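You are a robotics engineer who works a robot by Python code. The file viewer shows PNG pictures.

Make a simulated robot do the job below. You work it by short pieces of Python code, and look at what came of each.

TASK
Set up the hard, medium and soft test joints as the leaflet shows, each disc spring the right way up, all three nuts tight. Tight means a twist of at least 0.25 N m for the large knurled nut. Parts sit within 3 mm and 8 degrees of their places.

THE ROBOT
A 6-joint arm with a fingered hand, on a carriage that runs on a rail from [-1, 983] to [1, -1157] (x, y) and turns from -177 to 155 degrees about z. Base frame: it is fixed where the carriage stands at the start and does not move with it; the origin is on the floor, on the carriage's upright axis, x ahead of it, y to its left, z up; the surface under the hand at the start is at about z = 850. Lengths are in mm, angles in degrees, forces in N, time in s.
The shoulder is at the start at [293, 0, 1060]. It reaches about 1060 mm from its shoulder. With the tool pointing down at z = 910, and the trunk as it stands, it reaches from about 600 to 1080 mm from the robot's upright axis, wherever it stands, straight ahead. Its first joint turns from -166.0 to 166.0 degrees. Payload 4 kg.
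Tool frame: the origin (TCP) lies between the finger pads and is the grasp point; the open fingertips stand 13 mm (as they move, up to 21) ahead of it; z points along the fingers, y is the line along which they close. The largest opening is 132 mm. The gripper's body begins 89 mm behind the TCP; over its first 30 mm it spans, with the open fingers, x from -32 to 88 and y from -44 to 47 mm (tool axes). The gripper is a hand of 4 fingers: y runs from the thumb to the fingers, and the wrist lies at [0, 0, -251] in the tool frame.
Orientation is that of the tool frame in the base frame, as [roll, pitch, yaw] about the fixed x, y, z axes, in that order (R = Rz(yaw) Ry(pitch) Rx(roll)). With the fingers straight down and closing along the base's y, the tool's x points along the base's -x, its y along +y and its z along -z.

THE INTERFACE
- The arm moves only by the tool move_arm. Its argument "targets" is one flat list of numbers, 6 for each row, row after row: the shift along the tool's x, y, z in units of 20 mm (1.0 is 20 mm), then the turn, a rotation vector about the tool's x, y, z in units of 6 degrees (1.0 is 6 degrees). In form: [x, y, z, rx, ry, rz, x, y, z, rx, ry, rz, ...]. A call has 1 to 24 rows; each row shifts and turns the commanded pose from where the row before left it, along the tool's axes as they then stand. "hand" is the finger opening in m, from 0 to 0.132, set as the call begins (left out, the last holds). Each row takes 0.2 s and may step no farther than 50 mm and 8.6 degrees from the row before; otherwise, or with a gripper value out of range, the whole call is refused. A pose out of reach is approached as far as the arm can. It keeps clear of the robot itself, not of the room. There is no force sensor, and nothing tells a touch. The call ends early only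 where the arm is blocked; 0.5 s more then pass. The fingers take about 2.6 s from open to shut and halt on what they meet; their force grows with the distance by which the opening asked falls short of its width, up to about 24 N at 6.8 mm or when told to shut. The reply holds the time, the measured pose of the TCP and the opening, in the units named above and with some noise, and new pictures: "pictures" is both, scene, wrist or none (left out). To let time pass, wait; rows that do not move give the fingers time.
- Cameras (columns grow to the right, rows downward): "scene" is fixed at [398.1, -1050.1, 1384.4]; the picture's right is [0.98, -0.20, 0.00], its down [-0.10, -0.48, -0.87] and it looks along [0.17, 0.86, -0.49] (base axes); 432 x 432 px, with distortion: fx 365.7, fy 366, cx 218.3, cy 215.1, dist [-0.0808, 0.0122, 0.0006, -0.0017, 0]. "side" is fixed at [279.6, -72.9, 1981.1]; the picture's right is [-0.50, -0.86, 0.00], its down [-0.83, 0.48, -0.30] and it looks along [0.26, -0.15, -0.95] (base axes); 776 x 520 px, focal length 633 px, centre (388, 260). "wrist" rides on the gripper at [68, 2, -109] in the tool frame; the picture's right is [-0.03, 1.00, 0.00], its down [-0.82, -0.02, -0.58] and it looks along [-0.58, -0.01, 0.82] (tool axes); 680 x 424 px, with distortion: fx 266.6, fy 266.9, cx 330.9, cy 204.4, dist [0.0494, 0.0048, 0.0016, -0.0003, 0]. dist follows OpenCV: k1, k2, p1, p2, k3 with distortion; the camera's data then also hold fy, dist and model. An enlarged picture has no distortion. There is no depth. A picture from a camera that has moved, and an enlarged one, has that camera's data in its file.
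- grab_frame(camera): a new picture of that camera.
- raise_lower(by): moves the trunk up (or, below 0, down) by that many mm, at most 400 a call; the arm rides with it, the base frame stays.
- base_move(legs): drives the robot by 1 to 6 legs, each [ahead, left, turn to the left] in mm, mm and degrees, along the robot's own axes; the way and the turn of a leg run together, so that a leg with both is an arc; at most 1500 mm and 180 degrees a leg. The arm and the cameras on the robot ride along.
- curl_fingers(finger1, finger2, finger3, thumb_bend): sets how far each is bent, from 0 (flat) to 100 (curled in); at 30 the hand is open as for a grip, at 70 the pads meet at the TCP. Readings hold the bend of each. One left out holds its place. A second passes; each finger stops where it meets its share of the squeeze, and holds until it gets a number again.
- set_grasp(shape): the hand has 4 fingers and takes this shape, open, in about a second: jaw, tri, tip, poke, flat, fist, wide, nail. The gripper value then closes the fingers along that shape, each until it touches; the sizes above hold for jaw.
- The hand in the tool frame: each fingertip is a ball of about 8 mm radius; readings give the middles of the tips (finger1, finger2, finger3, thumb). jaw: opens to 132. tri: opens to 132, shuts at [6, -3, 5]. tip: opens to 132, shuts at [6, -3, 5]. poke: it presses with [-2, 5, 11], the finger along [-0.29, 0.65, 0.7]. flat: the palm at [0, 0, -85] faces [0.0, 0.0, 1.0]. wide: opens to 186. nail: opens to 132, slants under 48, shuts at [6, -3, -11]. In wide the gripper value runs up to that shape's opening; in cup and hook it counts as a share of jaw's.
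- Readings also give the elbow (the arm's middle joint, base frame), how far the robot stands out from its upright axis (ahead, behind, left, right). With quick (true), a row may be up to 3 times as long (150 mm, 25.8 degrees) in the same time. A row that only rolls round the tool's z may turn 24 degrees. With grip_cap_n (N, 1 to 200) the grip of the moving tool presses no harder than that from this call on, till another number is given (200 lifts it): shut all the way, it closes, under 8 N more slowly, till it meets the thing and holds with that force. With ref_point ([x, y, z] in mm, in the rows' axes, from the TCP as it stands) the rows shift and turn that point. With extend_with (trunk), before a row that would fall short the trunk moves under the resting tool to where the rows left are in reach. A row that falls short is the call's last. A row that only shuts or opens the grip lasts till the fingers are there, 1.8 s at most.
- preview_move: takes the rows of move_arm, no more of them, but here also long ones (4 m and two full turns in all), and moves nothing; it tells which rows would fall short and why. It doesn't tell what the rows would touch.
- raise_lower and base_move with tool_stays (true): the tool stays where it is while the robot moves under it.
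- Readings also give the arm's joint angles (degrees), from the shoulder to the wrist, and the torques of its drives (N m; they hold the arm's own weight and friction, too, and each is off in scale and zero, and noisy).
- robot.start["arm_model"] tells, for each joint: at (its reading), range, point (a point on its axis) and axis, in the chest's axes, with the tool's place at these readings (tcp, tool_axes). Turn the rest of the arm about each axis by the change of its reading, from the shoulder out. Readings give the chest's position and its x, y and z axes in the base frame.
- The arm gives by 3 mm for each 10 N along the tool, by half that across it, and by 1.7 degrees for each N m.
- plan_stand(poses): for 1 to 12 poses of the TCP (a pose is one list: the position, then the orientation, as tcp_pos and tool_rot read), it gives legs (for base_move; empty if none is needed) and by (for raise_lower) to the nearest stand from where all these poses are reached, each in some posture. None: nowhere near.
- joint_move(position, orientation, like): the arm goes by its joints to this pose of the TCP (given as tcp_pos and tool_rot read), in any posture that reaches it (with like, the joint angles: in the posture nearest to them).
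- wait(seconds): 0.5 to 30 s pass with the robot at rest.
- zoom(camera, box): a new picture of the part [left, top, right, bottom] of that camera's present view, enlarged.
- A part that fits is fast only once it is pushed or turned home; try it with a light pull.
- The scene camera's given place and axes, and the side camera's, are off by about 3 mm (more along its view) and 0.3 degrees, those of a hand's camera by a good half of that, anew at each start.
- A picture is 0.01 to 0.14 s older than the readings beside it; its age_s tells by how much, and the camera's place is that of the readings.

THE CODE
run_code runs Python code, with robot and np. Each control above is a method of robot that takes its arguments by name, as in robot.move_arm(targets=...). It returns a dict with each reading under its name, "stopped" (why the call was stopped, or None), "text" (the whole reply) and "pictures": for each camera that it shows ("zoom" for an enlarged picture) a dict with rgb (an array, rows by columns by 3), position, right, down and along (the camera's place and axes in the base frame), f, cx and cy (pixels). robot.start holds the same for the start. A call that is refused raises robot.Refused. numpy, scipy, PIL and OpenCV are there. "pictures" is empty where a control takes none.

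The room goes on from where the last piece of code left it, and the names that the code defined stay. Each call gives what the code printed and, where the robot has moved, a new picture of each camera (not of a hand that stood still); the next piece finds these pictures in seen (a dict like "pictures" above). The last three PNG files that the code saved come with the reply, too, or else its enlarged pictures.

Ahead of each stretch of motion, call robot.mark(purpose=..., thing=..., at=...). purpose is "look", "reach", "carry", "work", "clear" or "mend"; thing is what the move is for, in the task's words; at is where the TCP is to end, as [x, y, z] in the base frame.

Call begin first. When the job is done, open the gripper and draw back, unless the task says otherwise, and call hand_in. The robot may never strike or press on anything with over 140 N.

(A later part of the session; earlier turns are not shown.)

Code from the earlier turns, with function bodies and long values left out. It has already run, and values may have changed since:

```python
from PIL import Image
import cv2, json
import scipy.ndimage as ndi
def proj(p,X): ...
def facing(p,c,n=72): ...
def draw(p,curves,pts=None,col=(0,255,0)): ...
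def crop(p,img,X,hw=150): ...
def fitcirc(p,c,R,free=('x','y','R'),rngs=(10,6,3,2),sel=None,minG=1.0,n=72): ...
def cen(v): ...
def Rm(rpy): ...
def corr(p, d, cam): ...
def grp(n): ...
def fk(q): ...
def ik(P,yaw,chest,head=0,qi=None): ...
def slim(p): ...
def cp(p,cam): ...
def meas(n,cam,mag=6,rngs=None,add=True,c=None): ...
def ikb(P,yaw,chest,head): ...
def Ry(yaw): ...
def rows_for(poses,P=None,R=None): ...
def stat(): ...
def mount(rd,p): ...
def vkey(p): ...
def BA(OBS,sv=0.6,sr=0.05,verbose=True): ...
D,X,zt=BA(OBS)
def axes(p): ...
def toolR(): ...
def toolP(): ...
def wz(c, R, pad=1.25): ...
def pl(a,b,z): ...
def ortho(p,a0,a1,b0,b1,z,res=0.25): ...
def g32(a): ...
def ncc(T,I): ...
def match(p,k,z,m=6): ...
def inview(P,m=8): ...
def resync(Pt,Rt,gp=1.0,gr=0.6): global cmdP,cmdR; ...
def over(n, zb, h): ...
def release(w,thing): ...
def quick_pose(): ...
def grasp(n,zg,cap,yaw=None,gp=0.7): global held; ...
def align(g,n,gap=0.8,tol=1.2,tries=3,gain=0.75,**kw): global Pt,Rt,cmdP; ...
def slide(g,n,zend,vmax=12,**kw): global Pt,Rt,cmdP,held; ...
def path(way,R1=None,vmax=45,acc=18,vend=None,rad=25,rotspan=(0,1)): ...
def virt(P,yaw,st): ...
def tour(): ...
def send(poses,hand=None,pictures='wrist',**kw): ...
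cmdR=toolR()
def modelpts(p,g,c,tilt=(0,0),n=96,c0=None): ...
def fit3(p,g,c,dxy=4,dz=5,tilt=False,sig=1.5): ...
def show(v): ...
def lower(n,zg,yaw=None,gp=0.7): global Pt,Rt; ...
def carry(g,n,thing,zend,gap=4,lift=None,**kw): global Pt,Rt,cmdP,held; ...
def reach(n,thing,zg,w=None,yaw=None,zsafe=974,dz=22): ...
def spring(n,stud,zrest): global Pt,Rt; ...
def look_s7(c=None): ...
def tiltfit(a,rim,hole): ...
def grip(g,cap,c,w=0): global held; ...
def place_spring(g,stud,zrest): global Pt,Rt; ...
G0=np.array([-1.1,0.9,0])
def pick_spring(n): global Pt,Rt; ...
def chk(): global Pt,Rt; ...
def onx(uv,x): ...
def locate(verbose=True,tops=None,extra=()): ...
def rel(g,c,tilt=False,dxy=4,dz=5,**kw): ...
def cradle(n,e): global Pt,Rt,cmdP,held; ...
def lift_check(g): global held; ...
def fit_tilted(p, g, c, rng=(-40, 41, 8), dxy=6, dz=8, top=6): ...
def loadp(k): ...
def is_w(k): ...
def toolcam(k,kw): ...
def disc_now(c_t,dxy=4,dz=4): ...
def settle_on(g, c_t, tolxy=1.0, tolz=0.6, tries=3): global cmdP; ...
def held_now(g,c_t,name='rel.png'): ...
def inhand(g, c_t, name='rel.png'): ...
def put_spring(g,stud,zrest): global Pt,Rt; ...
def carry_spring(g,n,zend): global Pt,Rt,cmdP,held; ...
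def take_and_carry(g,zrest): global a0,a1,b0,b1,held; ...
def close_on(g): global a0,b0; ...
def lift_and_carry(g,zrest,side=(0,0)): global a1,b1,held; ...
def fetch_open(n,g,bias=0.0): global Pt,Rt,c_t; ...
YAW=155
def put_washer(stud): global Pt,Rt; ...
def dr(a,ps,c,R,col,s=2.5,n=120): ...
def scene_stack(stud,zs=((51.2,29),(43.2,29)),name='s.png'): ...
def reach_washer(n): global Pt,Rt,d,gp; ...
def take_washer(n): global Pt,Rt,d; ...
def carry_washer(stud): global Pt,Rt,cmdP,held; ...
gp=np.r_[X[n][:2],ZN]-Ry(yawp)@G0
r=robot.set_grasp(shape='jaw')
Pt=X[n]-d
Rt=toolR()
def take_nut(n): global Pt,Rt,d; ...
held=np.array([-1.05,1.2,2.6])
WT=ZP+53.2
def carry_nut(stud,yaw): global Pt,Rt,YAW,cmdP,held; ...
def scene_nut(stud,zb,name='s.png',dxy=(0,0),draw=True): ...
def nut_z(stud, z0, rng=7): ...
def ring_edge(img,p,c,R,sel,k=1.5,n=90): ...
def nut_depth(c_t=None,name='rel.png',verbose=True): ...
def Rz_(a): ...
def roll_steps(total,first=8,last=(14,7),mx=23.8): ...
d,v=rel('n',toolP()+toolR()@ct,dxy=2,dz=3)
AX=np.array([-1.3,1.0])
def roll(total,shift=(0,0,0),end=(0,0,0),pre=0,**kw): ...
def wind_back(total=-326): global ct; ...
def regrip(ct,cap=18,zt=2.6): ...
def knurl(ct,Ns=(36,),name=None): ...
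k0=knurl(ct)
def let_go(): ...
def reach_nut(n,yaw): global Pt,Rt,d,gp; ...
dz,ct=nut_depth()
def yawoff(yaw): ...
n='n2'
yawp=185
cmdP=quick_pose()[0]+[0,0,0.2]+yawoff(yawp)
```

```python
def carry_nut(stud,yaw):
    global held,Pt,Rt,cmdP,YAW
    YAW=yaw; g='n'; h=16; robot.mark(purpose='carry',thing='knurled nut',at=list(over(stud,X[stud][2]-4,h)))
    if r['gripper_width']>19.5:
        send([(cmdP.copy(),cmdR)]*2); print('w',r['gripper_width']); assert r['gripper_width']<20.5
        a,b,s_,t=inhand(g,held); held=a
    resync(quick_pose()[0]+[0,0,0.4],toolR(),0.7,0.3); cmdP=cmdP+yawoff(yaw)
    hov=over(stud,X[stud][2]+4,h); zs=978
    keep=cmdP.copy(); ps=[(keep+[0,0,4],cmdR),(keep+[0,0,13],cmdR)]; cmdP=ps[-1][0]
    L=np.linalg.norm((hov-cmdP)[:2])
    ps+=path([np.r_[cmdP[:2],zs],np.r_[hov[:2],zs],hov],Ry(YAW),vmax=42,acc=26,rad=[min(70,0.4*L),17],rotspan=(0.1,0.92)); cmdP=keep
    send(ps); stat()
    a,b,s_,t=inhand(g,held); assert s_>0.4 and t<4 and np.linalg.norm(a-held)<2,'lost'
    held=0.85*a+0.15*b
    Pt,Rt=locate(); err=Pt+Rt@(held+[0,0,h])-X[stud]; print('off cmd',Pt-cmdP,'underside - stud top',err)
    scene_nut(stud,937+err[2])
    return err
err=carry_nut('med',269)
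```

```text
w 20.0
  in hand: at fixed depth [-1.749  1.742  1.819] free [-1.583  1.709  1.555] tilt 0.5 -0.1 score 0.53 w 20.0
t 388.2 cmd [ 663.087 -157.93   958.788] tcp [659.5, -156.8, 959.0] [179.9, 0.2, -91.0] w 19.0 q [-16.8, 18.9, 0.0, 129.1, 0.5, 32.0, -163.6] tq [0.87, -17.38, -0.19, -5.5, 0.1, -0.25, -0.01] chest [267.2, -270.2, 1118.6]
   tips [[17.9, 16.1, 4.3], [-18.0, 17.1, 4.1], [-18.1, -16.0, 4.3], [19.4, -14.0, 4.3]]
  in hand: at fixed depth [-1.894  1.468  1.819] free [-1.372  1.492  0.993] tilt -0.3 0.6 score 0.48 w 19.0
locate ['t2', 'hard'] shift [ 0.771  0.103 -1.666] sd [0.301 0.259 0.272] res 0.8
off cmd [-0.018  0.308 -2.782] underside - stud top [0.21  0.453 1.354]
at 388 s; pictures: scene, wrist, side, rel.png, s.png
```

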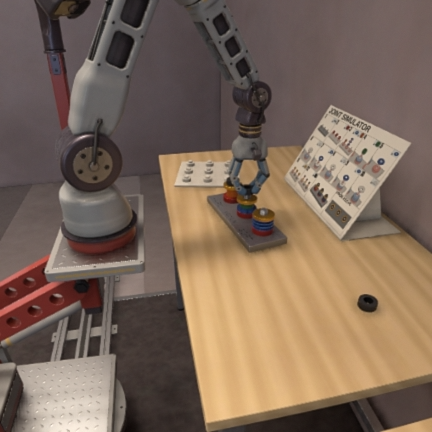

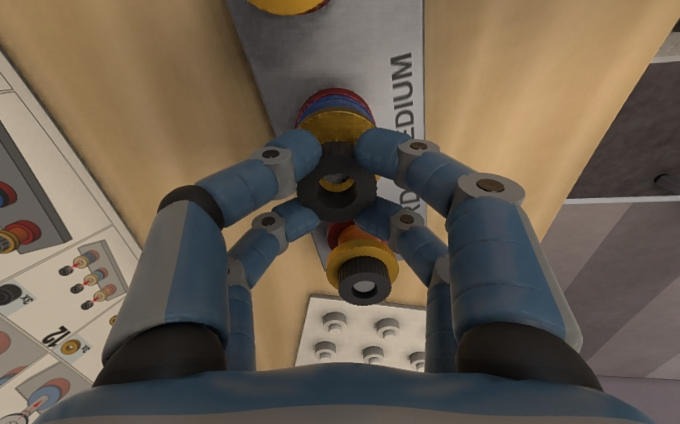

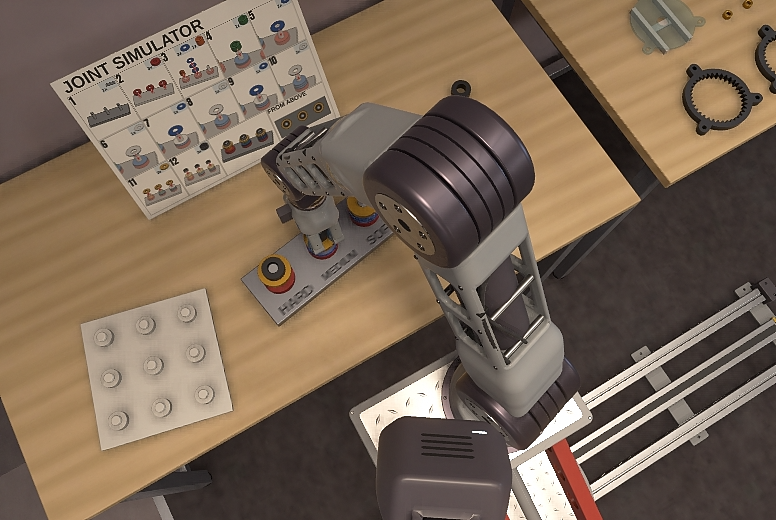

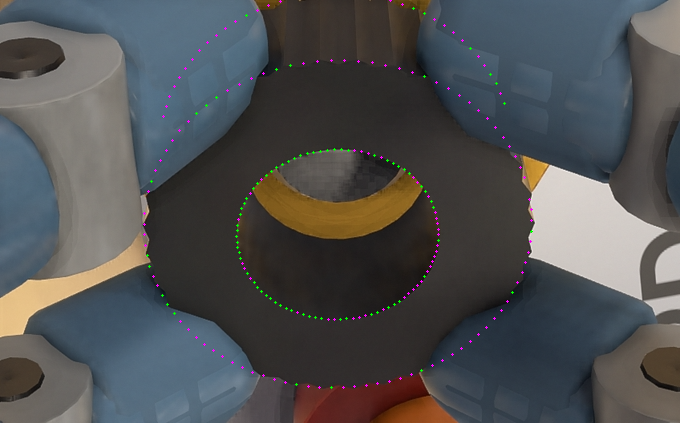

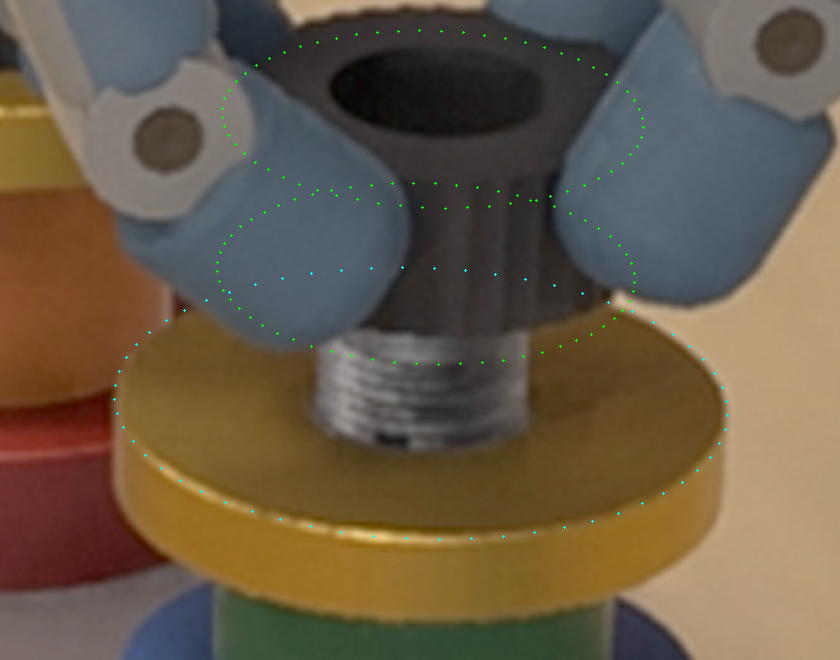

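```python
def set_on_thread(stud,gap,exy):
    tot=gap+6.2; c=np.r_[-0.7*np.array(exy),0] if np.linalg.norm(exy)>0.7 else np.zeros(3)
    send([(cmdP+c+[0,0,-tot*f],cmdR) for f in (0.2,0.42,0.64,0.84,1.0)]); stat()
    dz,ct=nut_depth(); return dz,ct
dz,ct=set_on_thread('med',4.0,(0.3,0.3))
assert 9.5<dz<12
robot.mark(purpose='work',thing='knurled nut',at=list(over('med',WT,16)))
roll(326,shift=(0,0,-0.7),end=(0,0,-0.3))
dz,ct=nut_depth(); b=scene_nut('med',937+dz-16)
```

```text
t 389.7 cmd [ 663.087 -157.93   948.588] tcp [661.0, -158.2, 948.1] [179.9, 0.2, -91.0] w 19.0 q [-16.9, 20.1, 0.0, 129.5, 0.4, 30.4, -163.4] tq [-0.9, -17.68, -0.39, -5.54, 0.23, -0.21, 0.02] chest [267.2, -270.3, 1118.6]
   tips [[17.9, 16.1, 4.3], [-18.0, 17.1, 4.1], [-18.1, -16.0, 4.3], [19.4, -14.0, 4.3]]
  nut top over stud top 9.80 (score 0.40) -> gap to washer 5.90 nut in tool [-1.585  1.607  1.694]
t 393.4 tcp [659.7, -157.4, 948.3] [-179.7, -0.1, -56.9] cmd z 947.6 yaw -57.0 w 19.0 q7 163.0 tq [0.13, -18.41, -0.41, -5.78, -0.05, -0.14, 0.01]
  nut top over stud top 8.50 (score 0.40) -> gap to washer 4.60 nut in tool [-1.717  1.612  1.694]
at 393 s; pictures: scene, wrist, side, rel.png, s.png
```

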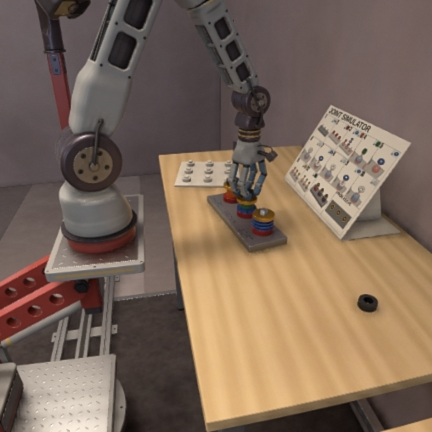

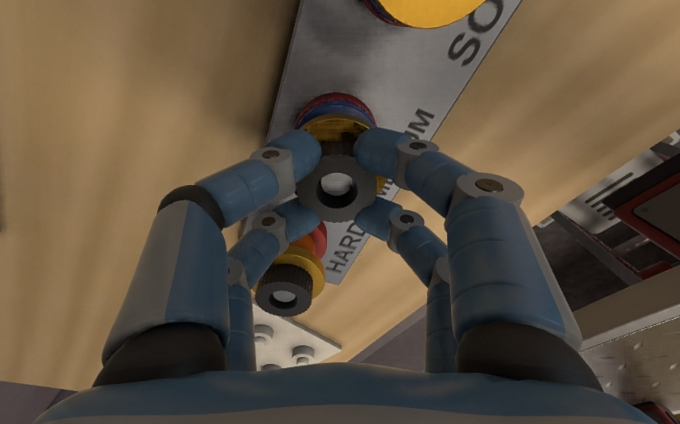

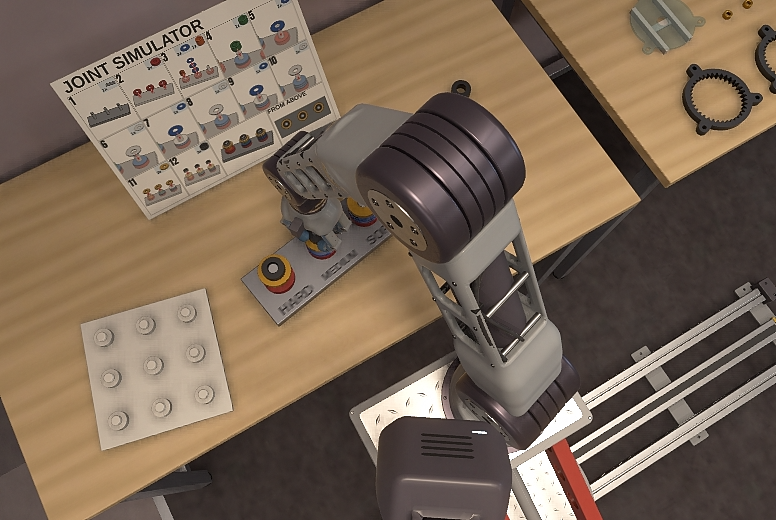

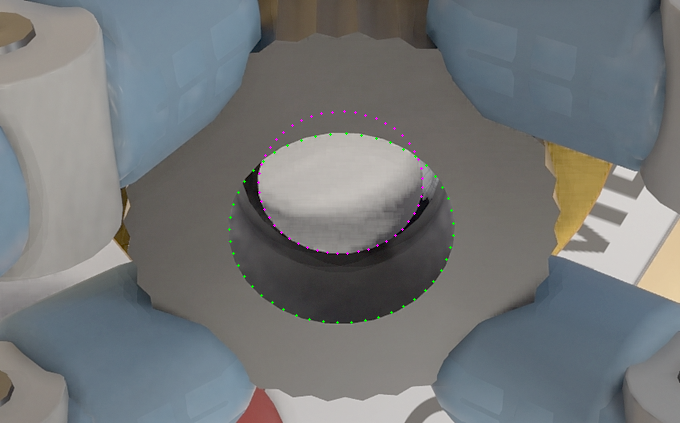

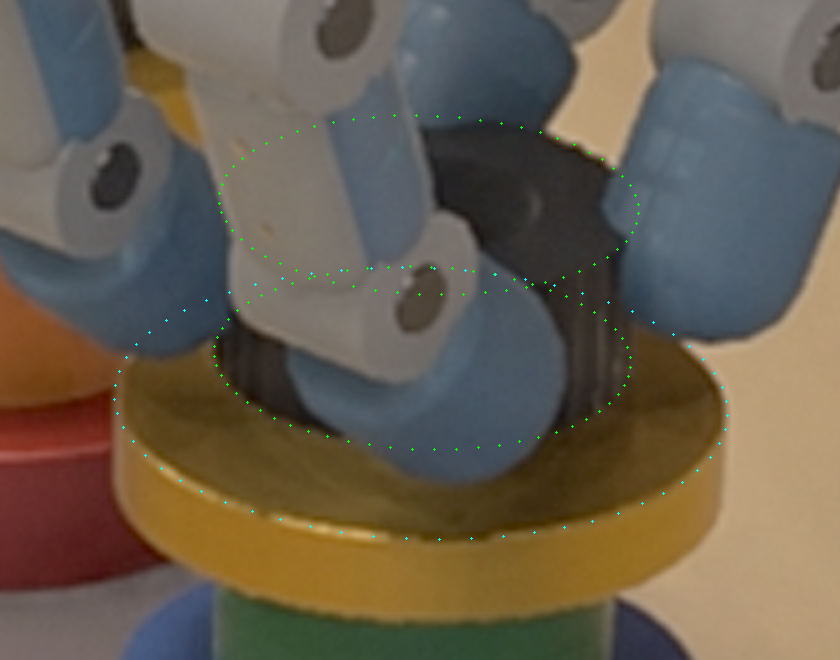

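```python
held=np.array([-1.3,1.0,2.4])
def regrip(ct,cap=16,zt=2.4):
    e=ct[:2]-AX; e=0.5*e if np.linalg.norm(e)>1.3 else np.zeros(2); ez=ct[2]-zt; ez=0.7*ez if abs(ez)>0.9 else 0
    mv=toolR()@np.r_[e,ez]
    send([(cmdP+mv,cmdR)]*(4 if mv.any() else 1),hand=0,grip_cap_n=cap); print('gripped',mv,r['time'],r['gripper_width'],r['joint torques'])
for i in range(2):
    dz=wind_back()
    if dz-3.9<1.9: break
    regrip(ct)
    roll(326,shift=(0,0,-0.8),end=(0,0,-0.75))
    dz2,ct=nut_depth()
    assert dz-dz2>0.9 and abs(r['joint torques'][6])<0.25
```

```text
t 398.5 tcp [659.3, -157.4, 947.8] [179.9, 0.2, -90.8] cmd z 947.6 yaw -91.0 w 28.5 q7 -163.6 tq [0.39, -17.61, -0.49, -5.28, -0.08, -0.14, 0.09]
  free nut in tool [-1.051  1.478  0.714] 0.73
  nut top over stud top 8.40 (score 0.40) -> gap to washer 4.50 nut in tool [-1.05   1.511  0.714]
gripped [ 0.001 -0.003  1.18 ] 400.4 18.2 [0.98, -20.08, -0.32, -7.86, -0.12, -0.78, 0.01]
t 404.1 tcp [659.9, -156.2, 946.4] [-179.8, 0.1, -57.0] cmd z 947.2 yaw -57.0 w 18.2 q7 162.8 tq [1.25, -20.63, -0.34, -8.77, -0.22, -0.94, 0.01]
  nut top over stud top 7.00 (score 0.40) -> gap to washer 3.10 nut in tool [-1.642  1.663  2.397]
t 409.9 tcp [660.0, -156.8, 947.0] [180.0, 0.2, -90.7] cmd z 947.2 yaw -91.0 w 28.3 q7 -163.6 tq [0.35, -17.03, -0.19, -4.94, 0.06, -0.28, 0.06]
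  free nut in tool [-0.527  1.352  2.719] 0.71
  nut top over stud top 7.00 (score 0.40) -> gap to washer 3.10 nut in tool [-0.565  1.311  2.719]
gripped [0. 0. 0.] 411.8 19.1 [0.26, -19.19, -0.37, -6.02, 0.11, -0.19, 0.1]
t 415.4 tcp [660.0, -156.7, 945.3] [-180.0, 0.2, -57.3] cmd z 945.7 yaw -57.0 w 18.7 q7 162.5 tq [2.33, -19.1, -0.38, -6.7, -0.79, -0.63, 0.09]
  nut top over stud top 5.50 (score 0.40) -> gap to washer 1.60 nut in tool [-0.957  1.268  2.398]
at 415 s; pictures: scene, wrist, side, rel.png
```

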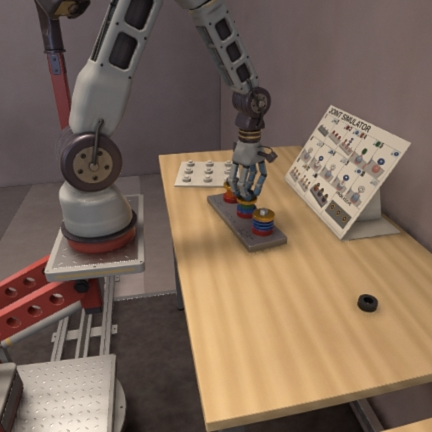

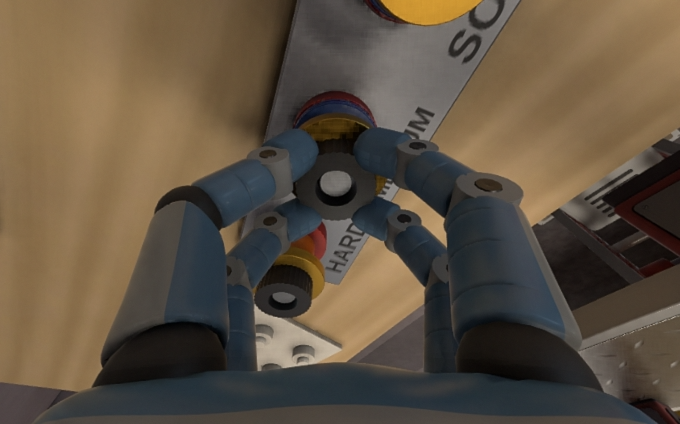

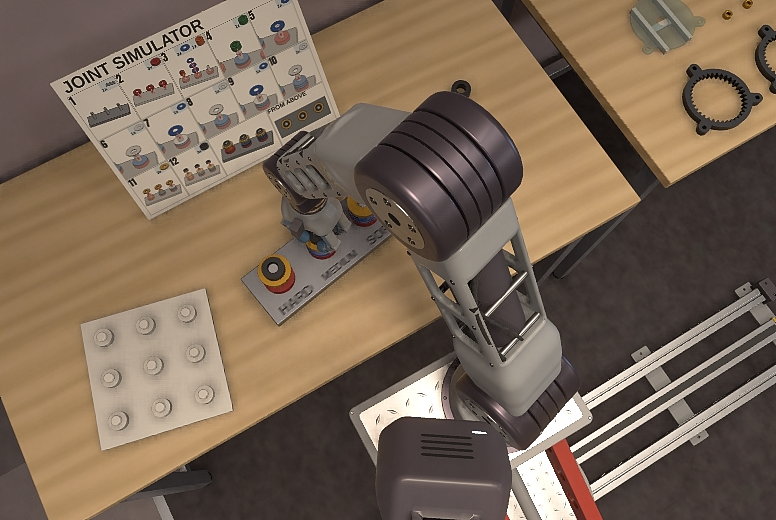

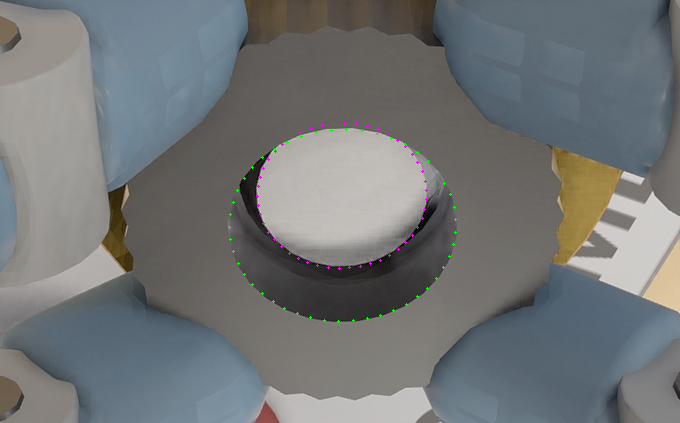

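```python
def tq7(): return r['joint torques'][6]-0.04
dz=wind_back()
regrip(ct,cap=200)
tot=250; roll(tot,shift=(0,0,-0.5),end=(0,0,-0.5)); dz,ct=nut_depth()
while tot<326 and tq7()<0.2:
    roll(38,shift=(0,0,-0.15)); tot+=38; dz,ct=nut_depth()
print(tot,tq7())
```

```text
t 420.8 tcp [659.1, -157.8, 947.2] [-180.0, 0.2, -90.9] cmd z 945.7 yaw -91.0 w 30.3 q7 -163.3 tq [0.13, -17.86, -0.12, -4.87, -0.05, -0.13, 0.06]
  free nut in tool [-1.848  0.928  3.403] 0.7
  nut top over stud top 5.70 (score 0.40) -> gap to washer 1.80 nut in tool [-1.855  0.933  3.403]
gripped [-0.002  0.001 -0.702] 422.5 20.1 [0.4, -17.73, -0.03, -5.5, 0.01, -0.12, 0.06]
t 425.6 tcp [660.9, -156.6, 942.9] [179.8, 0.4, 19.1] cmd z 944.0 yaw 19.0 w 19.3 q7 87.5 tq [0.31, -18.33, -0.26, -4.39, 0.34, 0.23, 0.07]
  nut top over stud top 4.30 (score 0.40) -> gap to washer 0.40 nut in tool [-2.401  0.53   2.405]
t 427.3 tcp [660.5, -157.1, 942.8] [179.9, 0.1, -18.8] cmd z 943.8 yaw -19.0 w 19.3 q7 125.0 tq [0.07, -20.68, -0.2, -6.64, -0.1, -0.35, 0.02]
  nut top over stud top 4.20 (score 0.40) -> gap to washer 0.30 nut in tool [-2.393  0.502  2.4  ]
t 428.5 tcp [659.3, -157.2, 942.6] [180.0, 0.1, -57.0] cmd z 943.7 yaw -57.0 w 19.2 q7 162.7 tq [0.37, -20.41, -0.37, -7.18, -0.02, -0.66, 0.02]
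  nut top over stud top 4.10 (score 0.40) -> gap to washer 0.20 nut in tool [-2.344  0.437  2.403]
326 -0.02
at 429 s; pictures: scene, wrist, side, rel.png
```

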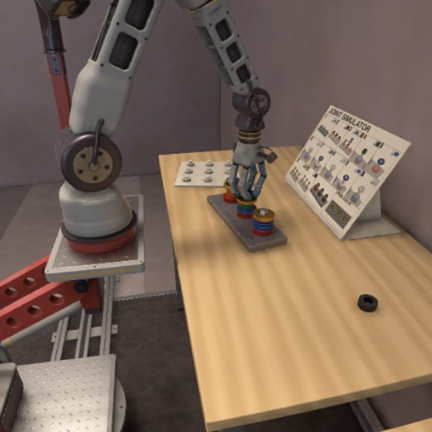

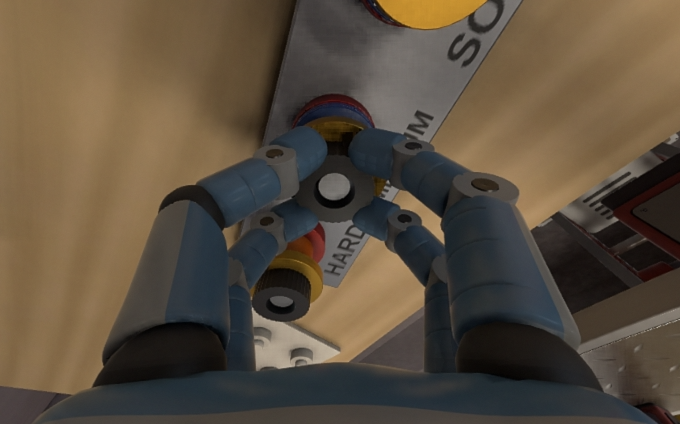

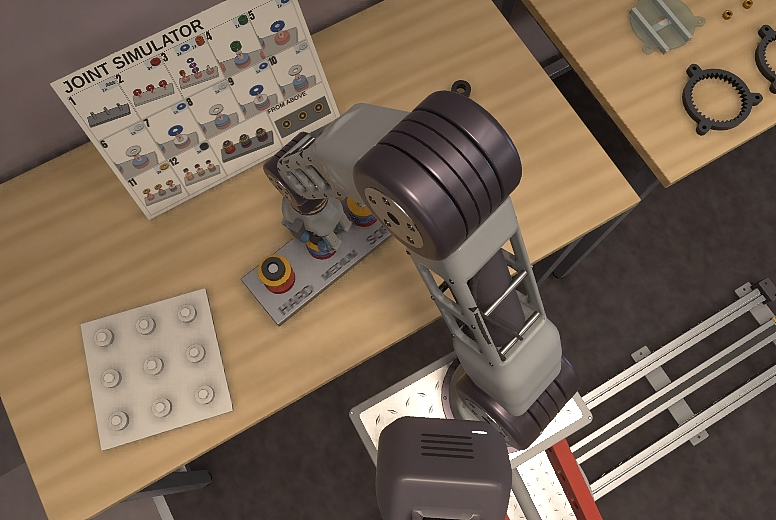

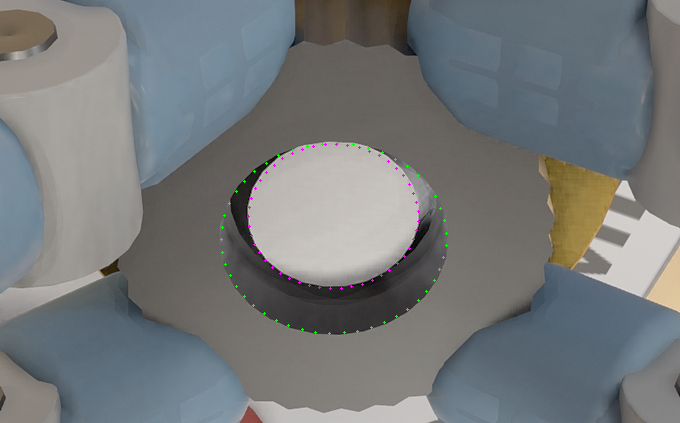

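```python
dz=wind_back()
regrip(ct,cap=18)
tot=0
while tot<300 and tq7()<0.2:
    roll(36,shift=(0,0,-0.1)); tot+=36; dz,ct=nut_depth()
print(tot,tq7(),knurl(ct))
```

```text
t 433.9 tcp [661.3, -155.6, 944.2] [-180.0, 0.0, -90.7] cmd z 943.7 yaw -91.0 w 27.9 q7 -163.0 tq [0.4, -16.96, -0.13, -5.07, -0.05, -0.29, 0.0]
  free nut in tool [-0.371  2.226  2.039] 0.73
  nut top over stud top 4.20 (score 0.40) -> gap to washer 0.30 nut in tool [-0.421  2.231  2.039]
gripped [-0.619 -0.457  0.001] 435.7 18.1 [0.27, -21.21, -0.44, -6.45, 0.02, 0.09, 0.01]
t 436.8 tcp [658.9, -156.7, 942.4] [180.0, 0.0, -126.9] cmd z 943.6 yaw -127.0 w 18.1 q7 -127.2 tq [0.74, -20.17, -0.19, -6.5, -0.04, -0.14, 0.06]
  nut top over stud top 4.10 (score 0.40) -> gap to washer 0.20 nut in tool [-1.77   1.83   2.401]
t 437.8 tcp [660.6, -157.6, 941.7] [179.8, 0.0, -163.1] cmd z 943.5 yaw -163.0 w 18.4 q7 -91.4 tq [0.93, -20.91, -0.25, -7.44, 0.03, -0.19, 0.05]
  nut top over stud top 3.90 (score 0.40) -> gap to washer -0.00 nut in tool [-1.625  1.886  2.403]
t 438.9 tcp [660.3, -157.6, 941.4] [179.9, -0.1, 161.1] cmd z 943.4 yaw 161.0 w 18.3 q7 -55.4 tq [0.89, -20.73, -0.07, -7.11, 0.15, -0.41, 0.17]
  nut top over stud top 3.80 (score 0.40) -> gap to washer -0.10 nut in tool [-1.679  1.781  2.401]
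t 440.0 tcp [659.4, -158.0, 942.4] [179.9, -0.1, 125.6] cmd z 943.3 yaw 125.0 w 17.9 q7 -19.9 tq [1.29, -19.79, -0.35, -7.15, 0.38, -0.35, 0.41]
  nut top over stud top 3.60 (score 0.40) -> gap to washer -0.30 nut in tool [-1.592  1.531  2.401]
144 0.37 {36: (5.96, 0.76)}
at 440 s; pictures: scene, wrist, side, rel.png
```

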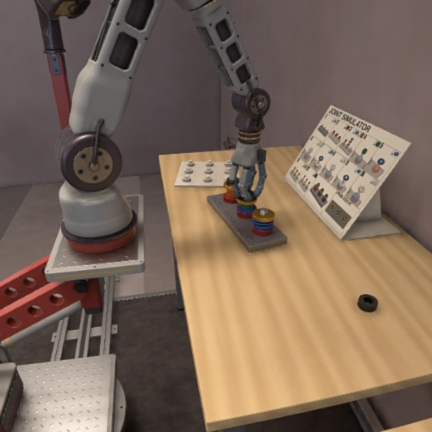

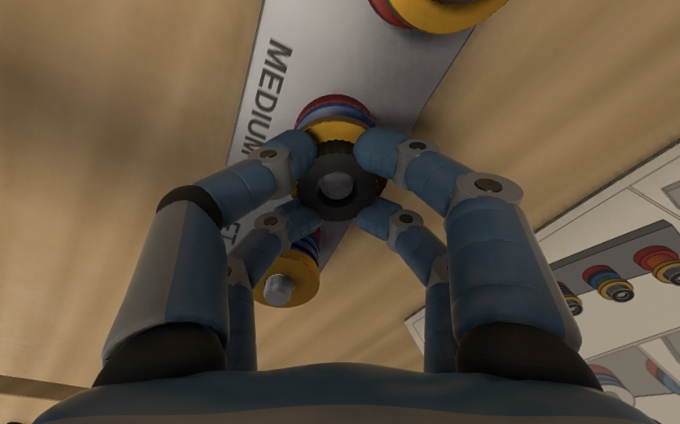

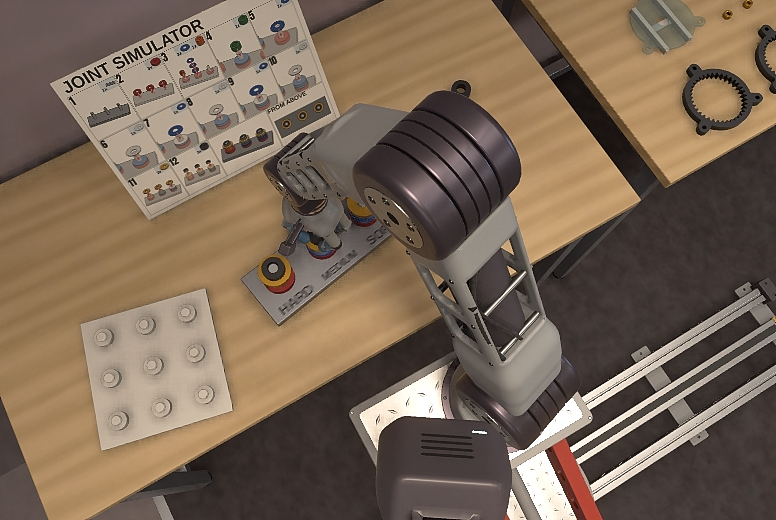

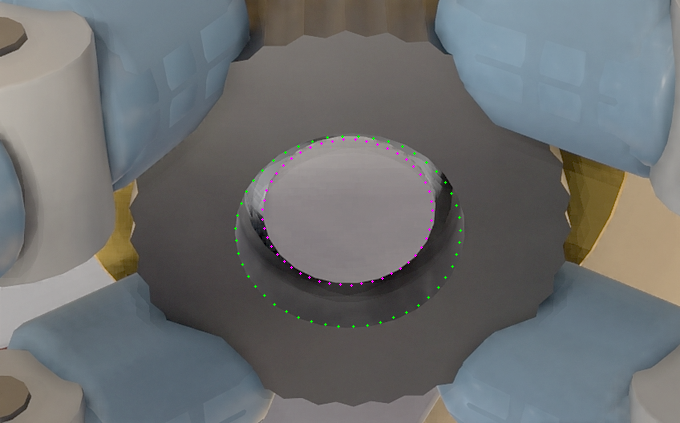

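```python
k0=knurl(ct); y0=r['tool_rot'][2]
send([(cmdP.copy(),cmdR@Rz_(a)) for a in (0,5,10,14,17)],hand=0,grip_cap_n=200)
dz,ct=nut_depth(); print(r['time'],r['tool_rot'],r['tool_rot'][2]-y0,r['gripper_width'],r['joint torques'],k0,knurl(ct))
```

```text
nut top over stud top 3.30 (score 0.40) -> gap to washer -0.60 nut in tool [-1.624  1.39   2.4  ]
441.5 [-179.9, 0.0, 109.4] -16.19999999999999 18.1 [2.44, -20.24, -0.27, -7.81, 0.45, -0.68, 0.66] {36: (6.02, 0.76)} {36: (9.94, 0.61)}
at 441 s; pictures: scene, wrist, side, rel.png
```

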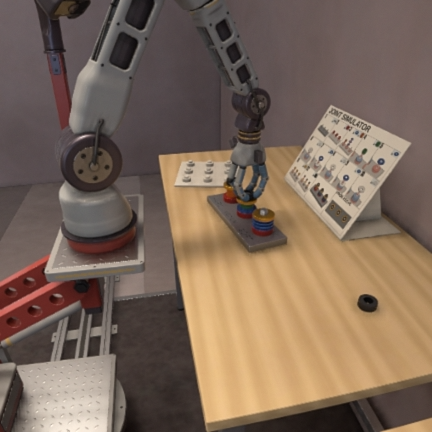

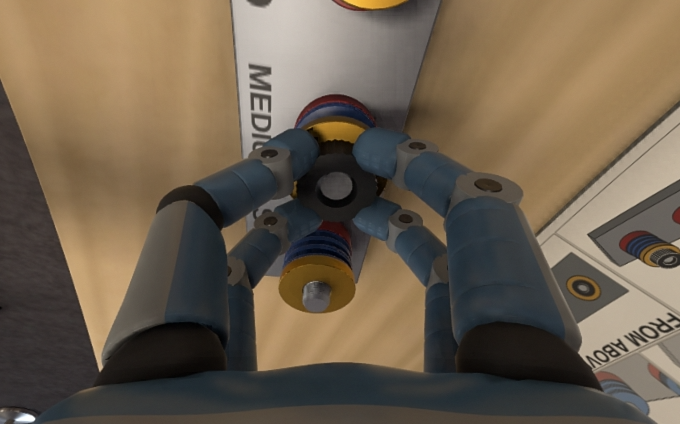

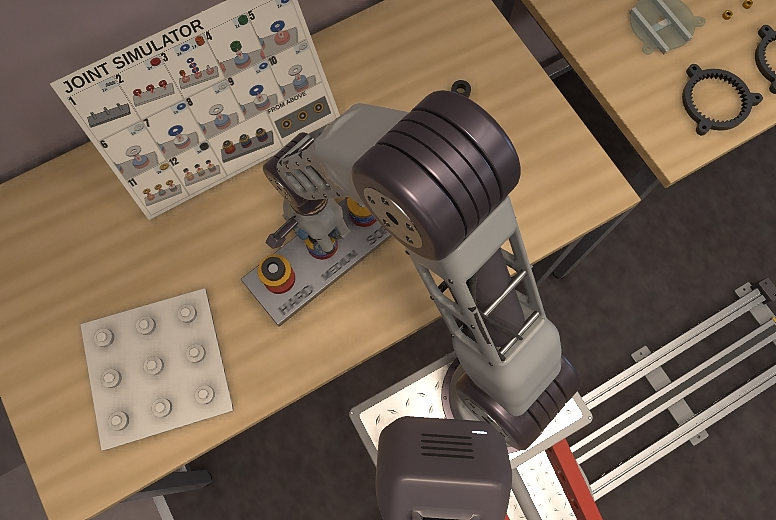

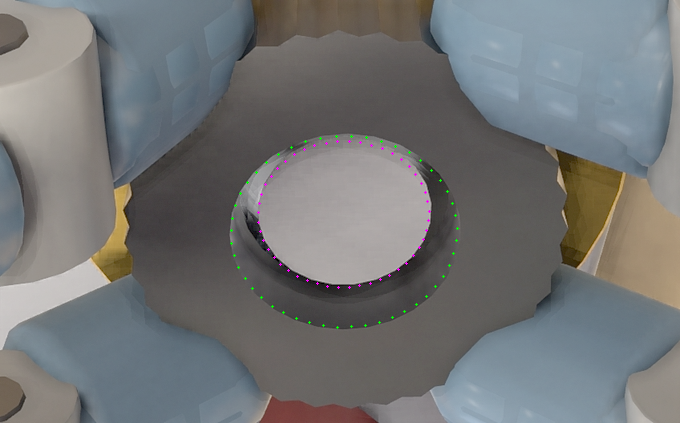

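```python
let_go()
dz,ct=nut_depth(); print(knurl(ct))
resync(cmdP,toolR(),0.0,0.6)
n='n3'; yawp=185
cmdP=quick_pose()[0]+[0,0,0.2]+yawoff(yawp)
reach_nut(n,yawp)
v=take_nut(n)
assert v['score']>0.45 and v['tilt']<3 and r['gripper_width']<23.5
held=held+(np.array([-69,0,111.])/111)*(float((toolR().T@d)[2])-held[2]) if abs((toolR().T@d)[2]-held[2])<2 else held
print(held)
err=carry_nut('soft',255)
```

```text
open 443.8 36.9 [0.13, -17.58, -0.12, -5.19, -0.03, -0.27, 0.01] [179.8, 0.0, 108.3]
  nut top over stud top 3.70 (score 0.40) -> gap to washer -0.20 nut in tool [-0.515  0.631  2.4  ]
{36: (1.43, 0.63)}
t 447.5 cmd [ 815.841 -557.42   888.081] tcp [815.6, -556.8, 888.8] [179.9, 0.2, -174.7] w 36.9 q [26.7, 45.6, 0.0, 91.3, 0.3, 42.9, -123.1] tq [0.87, -28.36, -0.09, -6.27, 0.06, -0.27, 0.04] chest [267.2, -270.2, 1118.7]
   tips [[18.1, 25.7, 6.4], [-17.8, 26.3, 4.8], [-18.3, -26.1, 4.4], [17.8, -25.8, 5.1]]
part in tool [-0.517  0.339 22.972] tcp-aim [ 0.412  0.544 20.468] readings [-0.05   0.846 21.307] {'x': 816.59, 'y': -555.9, 'z': 867.01, 'tx': 0.0, 'ty': -0.0, 'score': 0.78, 'rms': 0.17, 'n': 115.0}
part in tool [-0.915  1.762  2.411] tcp-aim [ 0.256 -0.85  -0.096] {'x': 816.72, 'y': -557.11, 'z': 865.98, 'tx': 0.0, 'ty': -0.0, 'score': 0.75, 'rms': 0.21, 'n': 121.0} [0.18, -28.29, -0.39, -5.93, -0.02, -0.26, 0.04]
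t 450.2 cmd [ 815.841 -557.42   867.613] tcp [815.5, -558.1, 867.3] [179.9, 0.2, -174.8] w 17.0 q [26.9, 47.6, 0.0, 91.3, 0.3, 41.0, -123.2] tq [0.29, -28.77, -0.19, -6.88, 0.0, -0.16, 0.04] chest [267.2, -270.2, 1118.7]
   tips [[17.6, 15.8, 5.0], [-18.1, 15.9, 5.6], [-17.9, -15.3, 4.9], [18.6, -15.9, 5.1]]
held [-0.995  1.26   1.73 ] {'x': 816.7, 'y': -557.29, 'z': 866.14, 'tx': -0.0, 'ty': -0.0, 'score': 0.59, 'rms': 0.19, 'n': 97.0, 'tilt': 0.79}
[-1.418  1.26   2.411]
t 454.1 cmd [ 680.141 -256.212  959.381] tcp [677.2, -255.2, 958.8] [180.0, 0.0, -104.9] w 17.2 q [-3.0, 18.9, 0.0, 128.8, 0.1, 32.3, -163.0] tq [0.37, -16.96, -0.15, -5.54, 0.01, -0.26, -0.03] chest [267.2, -270.2, 1118.7]
   tips [[17.6, 15.8, 5.0], [-18.1, 15.9, 5.6], [-17.9, -15.3, 4.9], [19.4, -15.4, 4.4]]
  in hand: at fixed depth [-1.825  1.12   2.411] free [-1.172  1.16   1.335] tilt -0.2 0.1 score 0.51 w 17.2
locate ['t0', 't1', 'med'] shift [ 0.987  0.365 -2.861] sd [0.291 0.234 0.322] res 1.9
off cmd [-0.577  0.77  -1.379] underside - stud top [-0.376  1.031  2.783]
at 454 s; pictures: scene, wrist, side, rel.png, s.png
```

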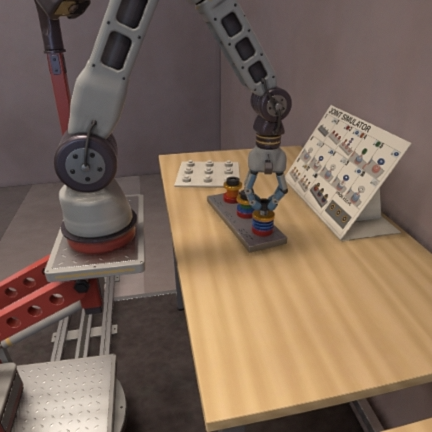

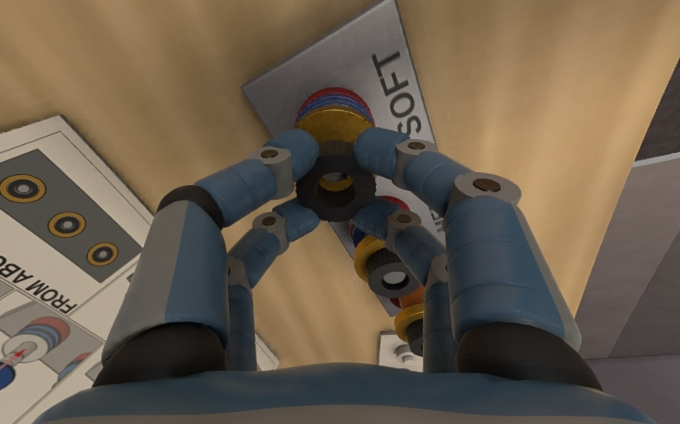

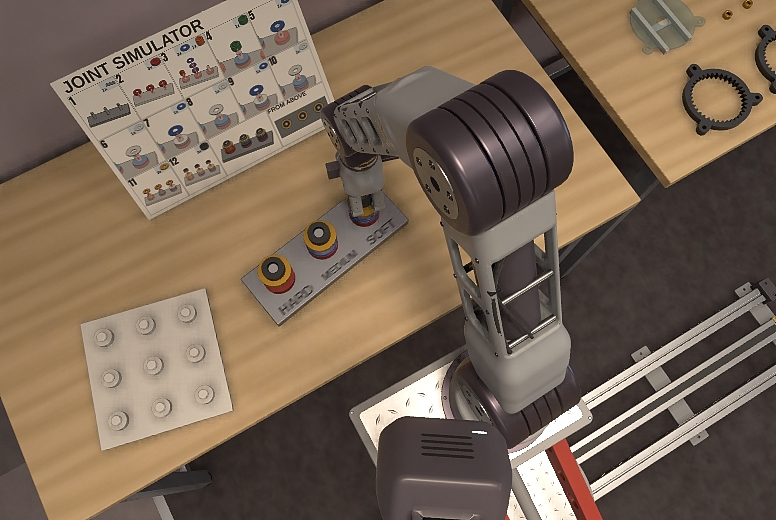

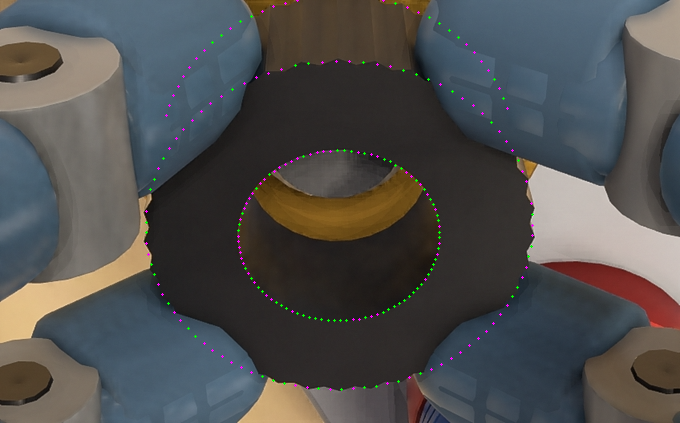

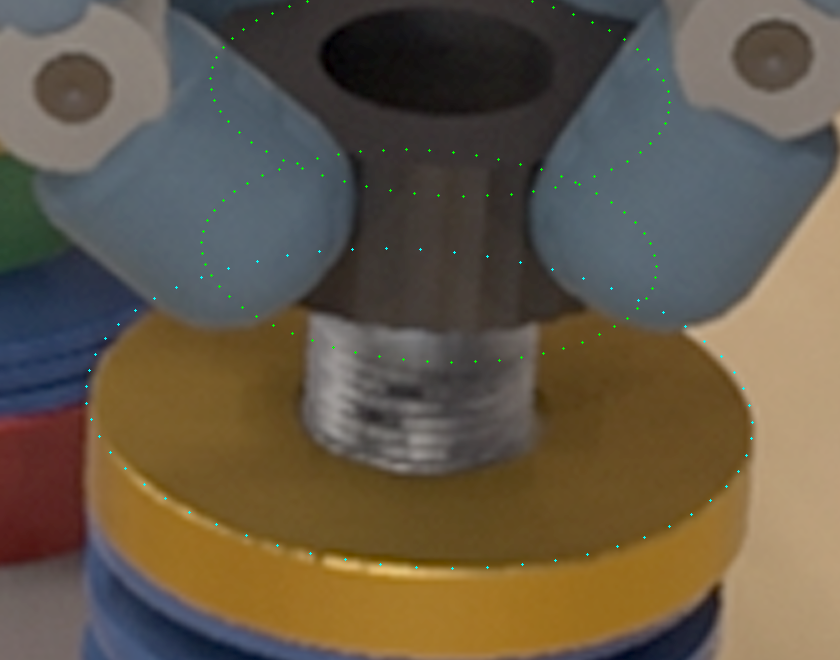

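```python
dz,ct=set_on_thread('soft',5.4,(0.0,0.3))
assert 9.0<dz<12
robot.mark(purpose='work',thing='knurled nut',at=list(over('soft',WT,16)))
roll(326,shift=(0,0,-0.7),end=(0,0,-0.5))
dz,ct=nut_depth(); b=scene_nut('soft',937+dz-16)
```

```text
t 455.6 cmd [ 680.141 -256.212  947.781] tcp [677.4, -254.6, 948.2] [180.0, 0.0, -104.9] w 17.0 q [-3.1, 20.3, 0.0, 129.2, 0.0, 30.5, -162.9] tq [-0.88, -17.24, -0.09, -5.32, 0.44, -0.43, -0.01] chest [267.2, -270.3, 1118.7]
   tips [[17.6, 15.8, 5.0], [-18.1, 15.9, 5.6], [-17.9, -15.3, 4.9], [19.4, -15.4, 4.4]]
  nut top over stud top 9.50 (score 0.40) -> gap to washer 5.60 nut in tool [-1.575  0.974  2.249]
t 459.3 tcp [679.0, -254.7, 947.3] [-179.8, 0.0, -71.1] cmd z 946.6 yaw -71.0 w 16.6 q7 163.2 tq [-1.27, -17.21, -0.22, -5.32, 0.45, -0.22, 0.05]
  nut top over stud top 8.40 (score 0.40) -> gap to washer 4.50 nut in tool [-1.688  1.296  2.25 ]
at 459 s; pictures: scene, wrist, side, rel.png, s.png
```

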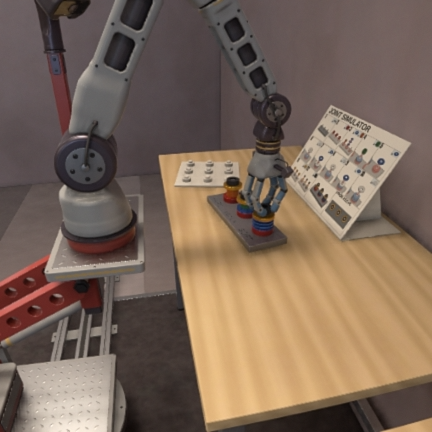

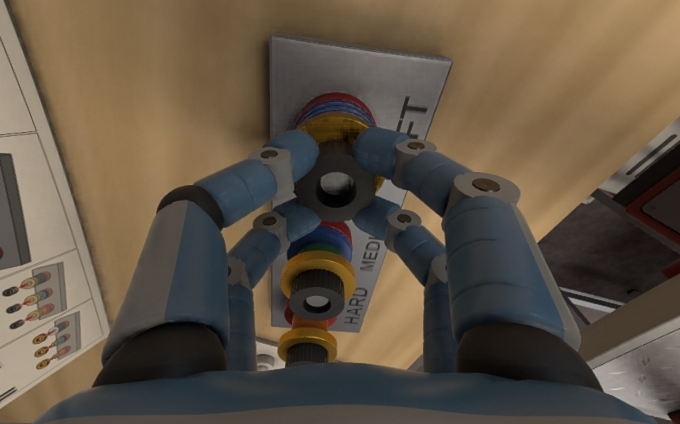

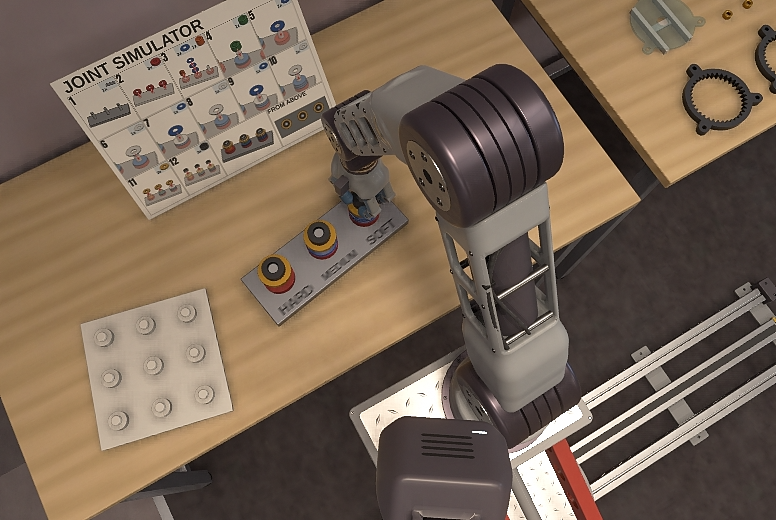

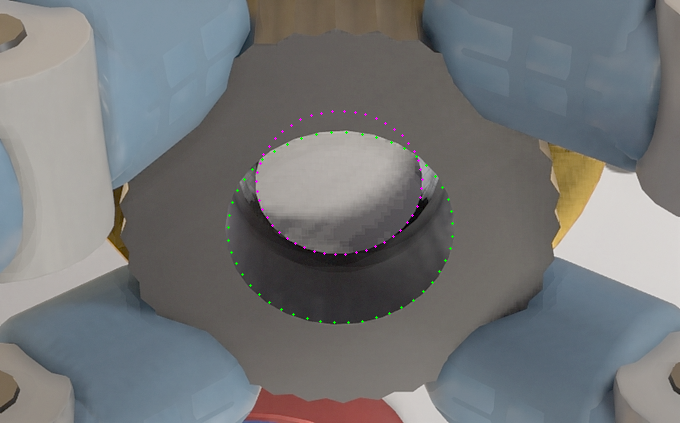

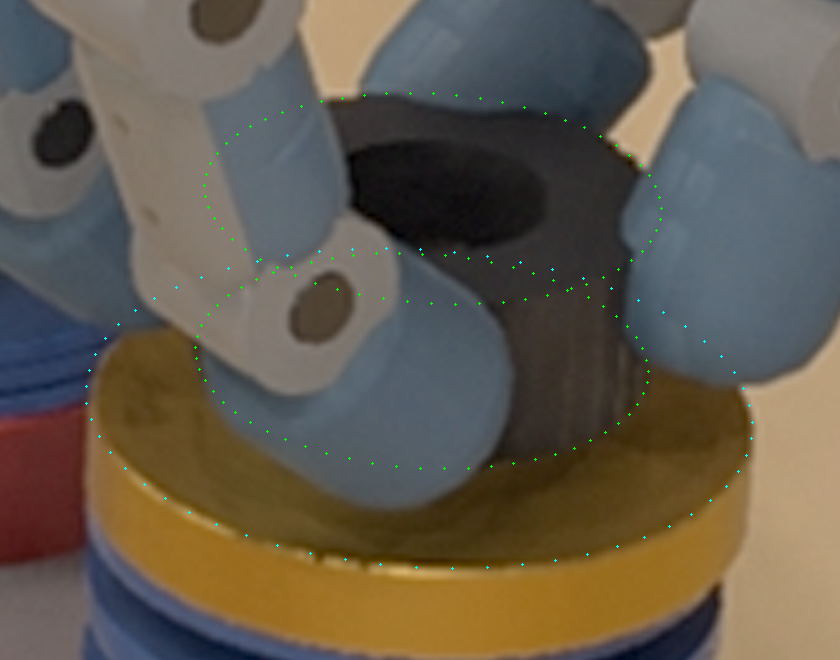

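```python
held=np.array([-1.3,1.0,2.4])
for i in range(3):
    dz=wind_back()
    regrip(ct,cap=17)
    roll(326,shift=(0,0,-0.75),end=(0,0,-0.7))
    dz2,ct=nut_depth()
    if not (dz-dz2>0.9 and tq7()<0.2): break
```

```text
t 464.3 tcp [677.9, -253.8, 946.0] [-180.0, -0.1, -105.0] cmd z 946.6 yaw -105.0 w 30.3 q7 -162.8 tq [0.49, -17.55, -0.41, -5.62, -0.08, -0.07, 0.1]
  free nut in tool [-0.012  1.235  0.449] 0.73
  nut top over stud top 8.10 (score 0.40) -> gap to washer 4.20 nut in tool [-0.032  1.232  0.449]
gripped [-0.279 -0.591  1.366] 466.1 19.6 [0.25, -19.11, -0.35, -6.23, -0.03, -0.16, 0.06]
t 469.7 tcp [677.0, -255.6, 945.7] [-179.7, -0.2, -71.2] cmd z 946.5 yaw -71.0 w 19.2 q7 163.5 tq [1.29, -18.38, -0.24, -4.65, -0.49, 0.64, 0.09]
  nut top over stud top 6.90 (score 0.40) -> gap to washer 3.00 nut in tool [-1.588  1.046  2.399]
t 475.4 tcp [678.2, -255.7, 946.5] [-180.0, -0.1, -104.8] cmd z 946.5 yaw -105.0 w 27.3 q7 -163.0 tq [0.44, -17.76, -0.14, -4.86, -0.11, 0.05, 0.03]
  free nut in tool [-1.323  0.358  2.237] 0.68
  nut top over stud top 6.80 (score 0.40) -> gap to washer 2.90 nut in tool [-1.346  0.369  2.237]
gripped [0. 0. 0.] 476.3 21.9 [0.63, -17.3, -0.28, -5.61, 0.02, -0.29, 0.06]
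t 479.9 tcp [677.7, -255.0, 945.2] [179.9, -0.1, -71.1] cmd z 945.0 yaw -71.0 w 20.9 q7 163.3 tq [-1.59, -17.52, -0.19, -5.86, 0.55, -0.33, 0.0]
  nut top over stud top 5.40 (score 0.40) -> gap to washer 1.50 nut in tool [-2.041  0.571  2.397]
t 484.9 tcp [677.3, -255.9, 944.7] [179.9, 0.0, -105.1] cmd z 945.0 yaw -105.0 w 25.9 q7 -163.1 tq [0.36, -17.67, -0.29, -5.42, -0.08, -0.48, 0.03]
  free nut in tool [-1.19   0.328  2.355] 0.64
  nut top over stud top 5.50 (score 0.40) -> gap to washer 1.60 nut in tool [-1.181  0.327  2.355]
gripped [0. 0. 0.] 485.6 21.4 [0.3, -17.24, -0.38, -5.7, 0.1, -0.39, 0.06]
t 489.2 tcp [677.1, -255.8, 941.9] [179.8, -0.1, -71.2] cmd z 943.6 yaw -71.0 w 19.4 q7 163.6 tq [-1.26, -16.89, -0.26, -5.39, 0.48, -0.14, 0.03]
  nut top over stud top 4.20 (score 0.40) -> gap to washer 0.30 nut in tool [-2.001  0.646  2.397]
at 489 s; pictures: scene, wrist, side, rel.png
```

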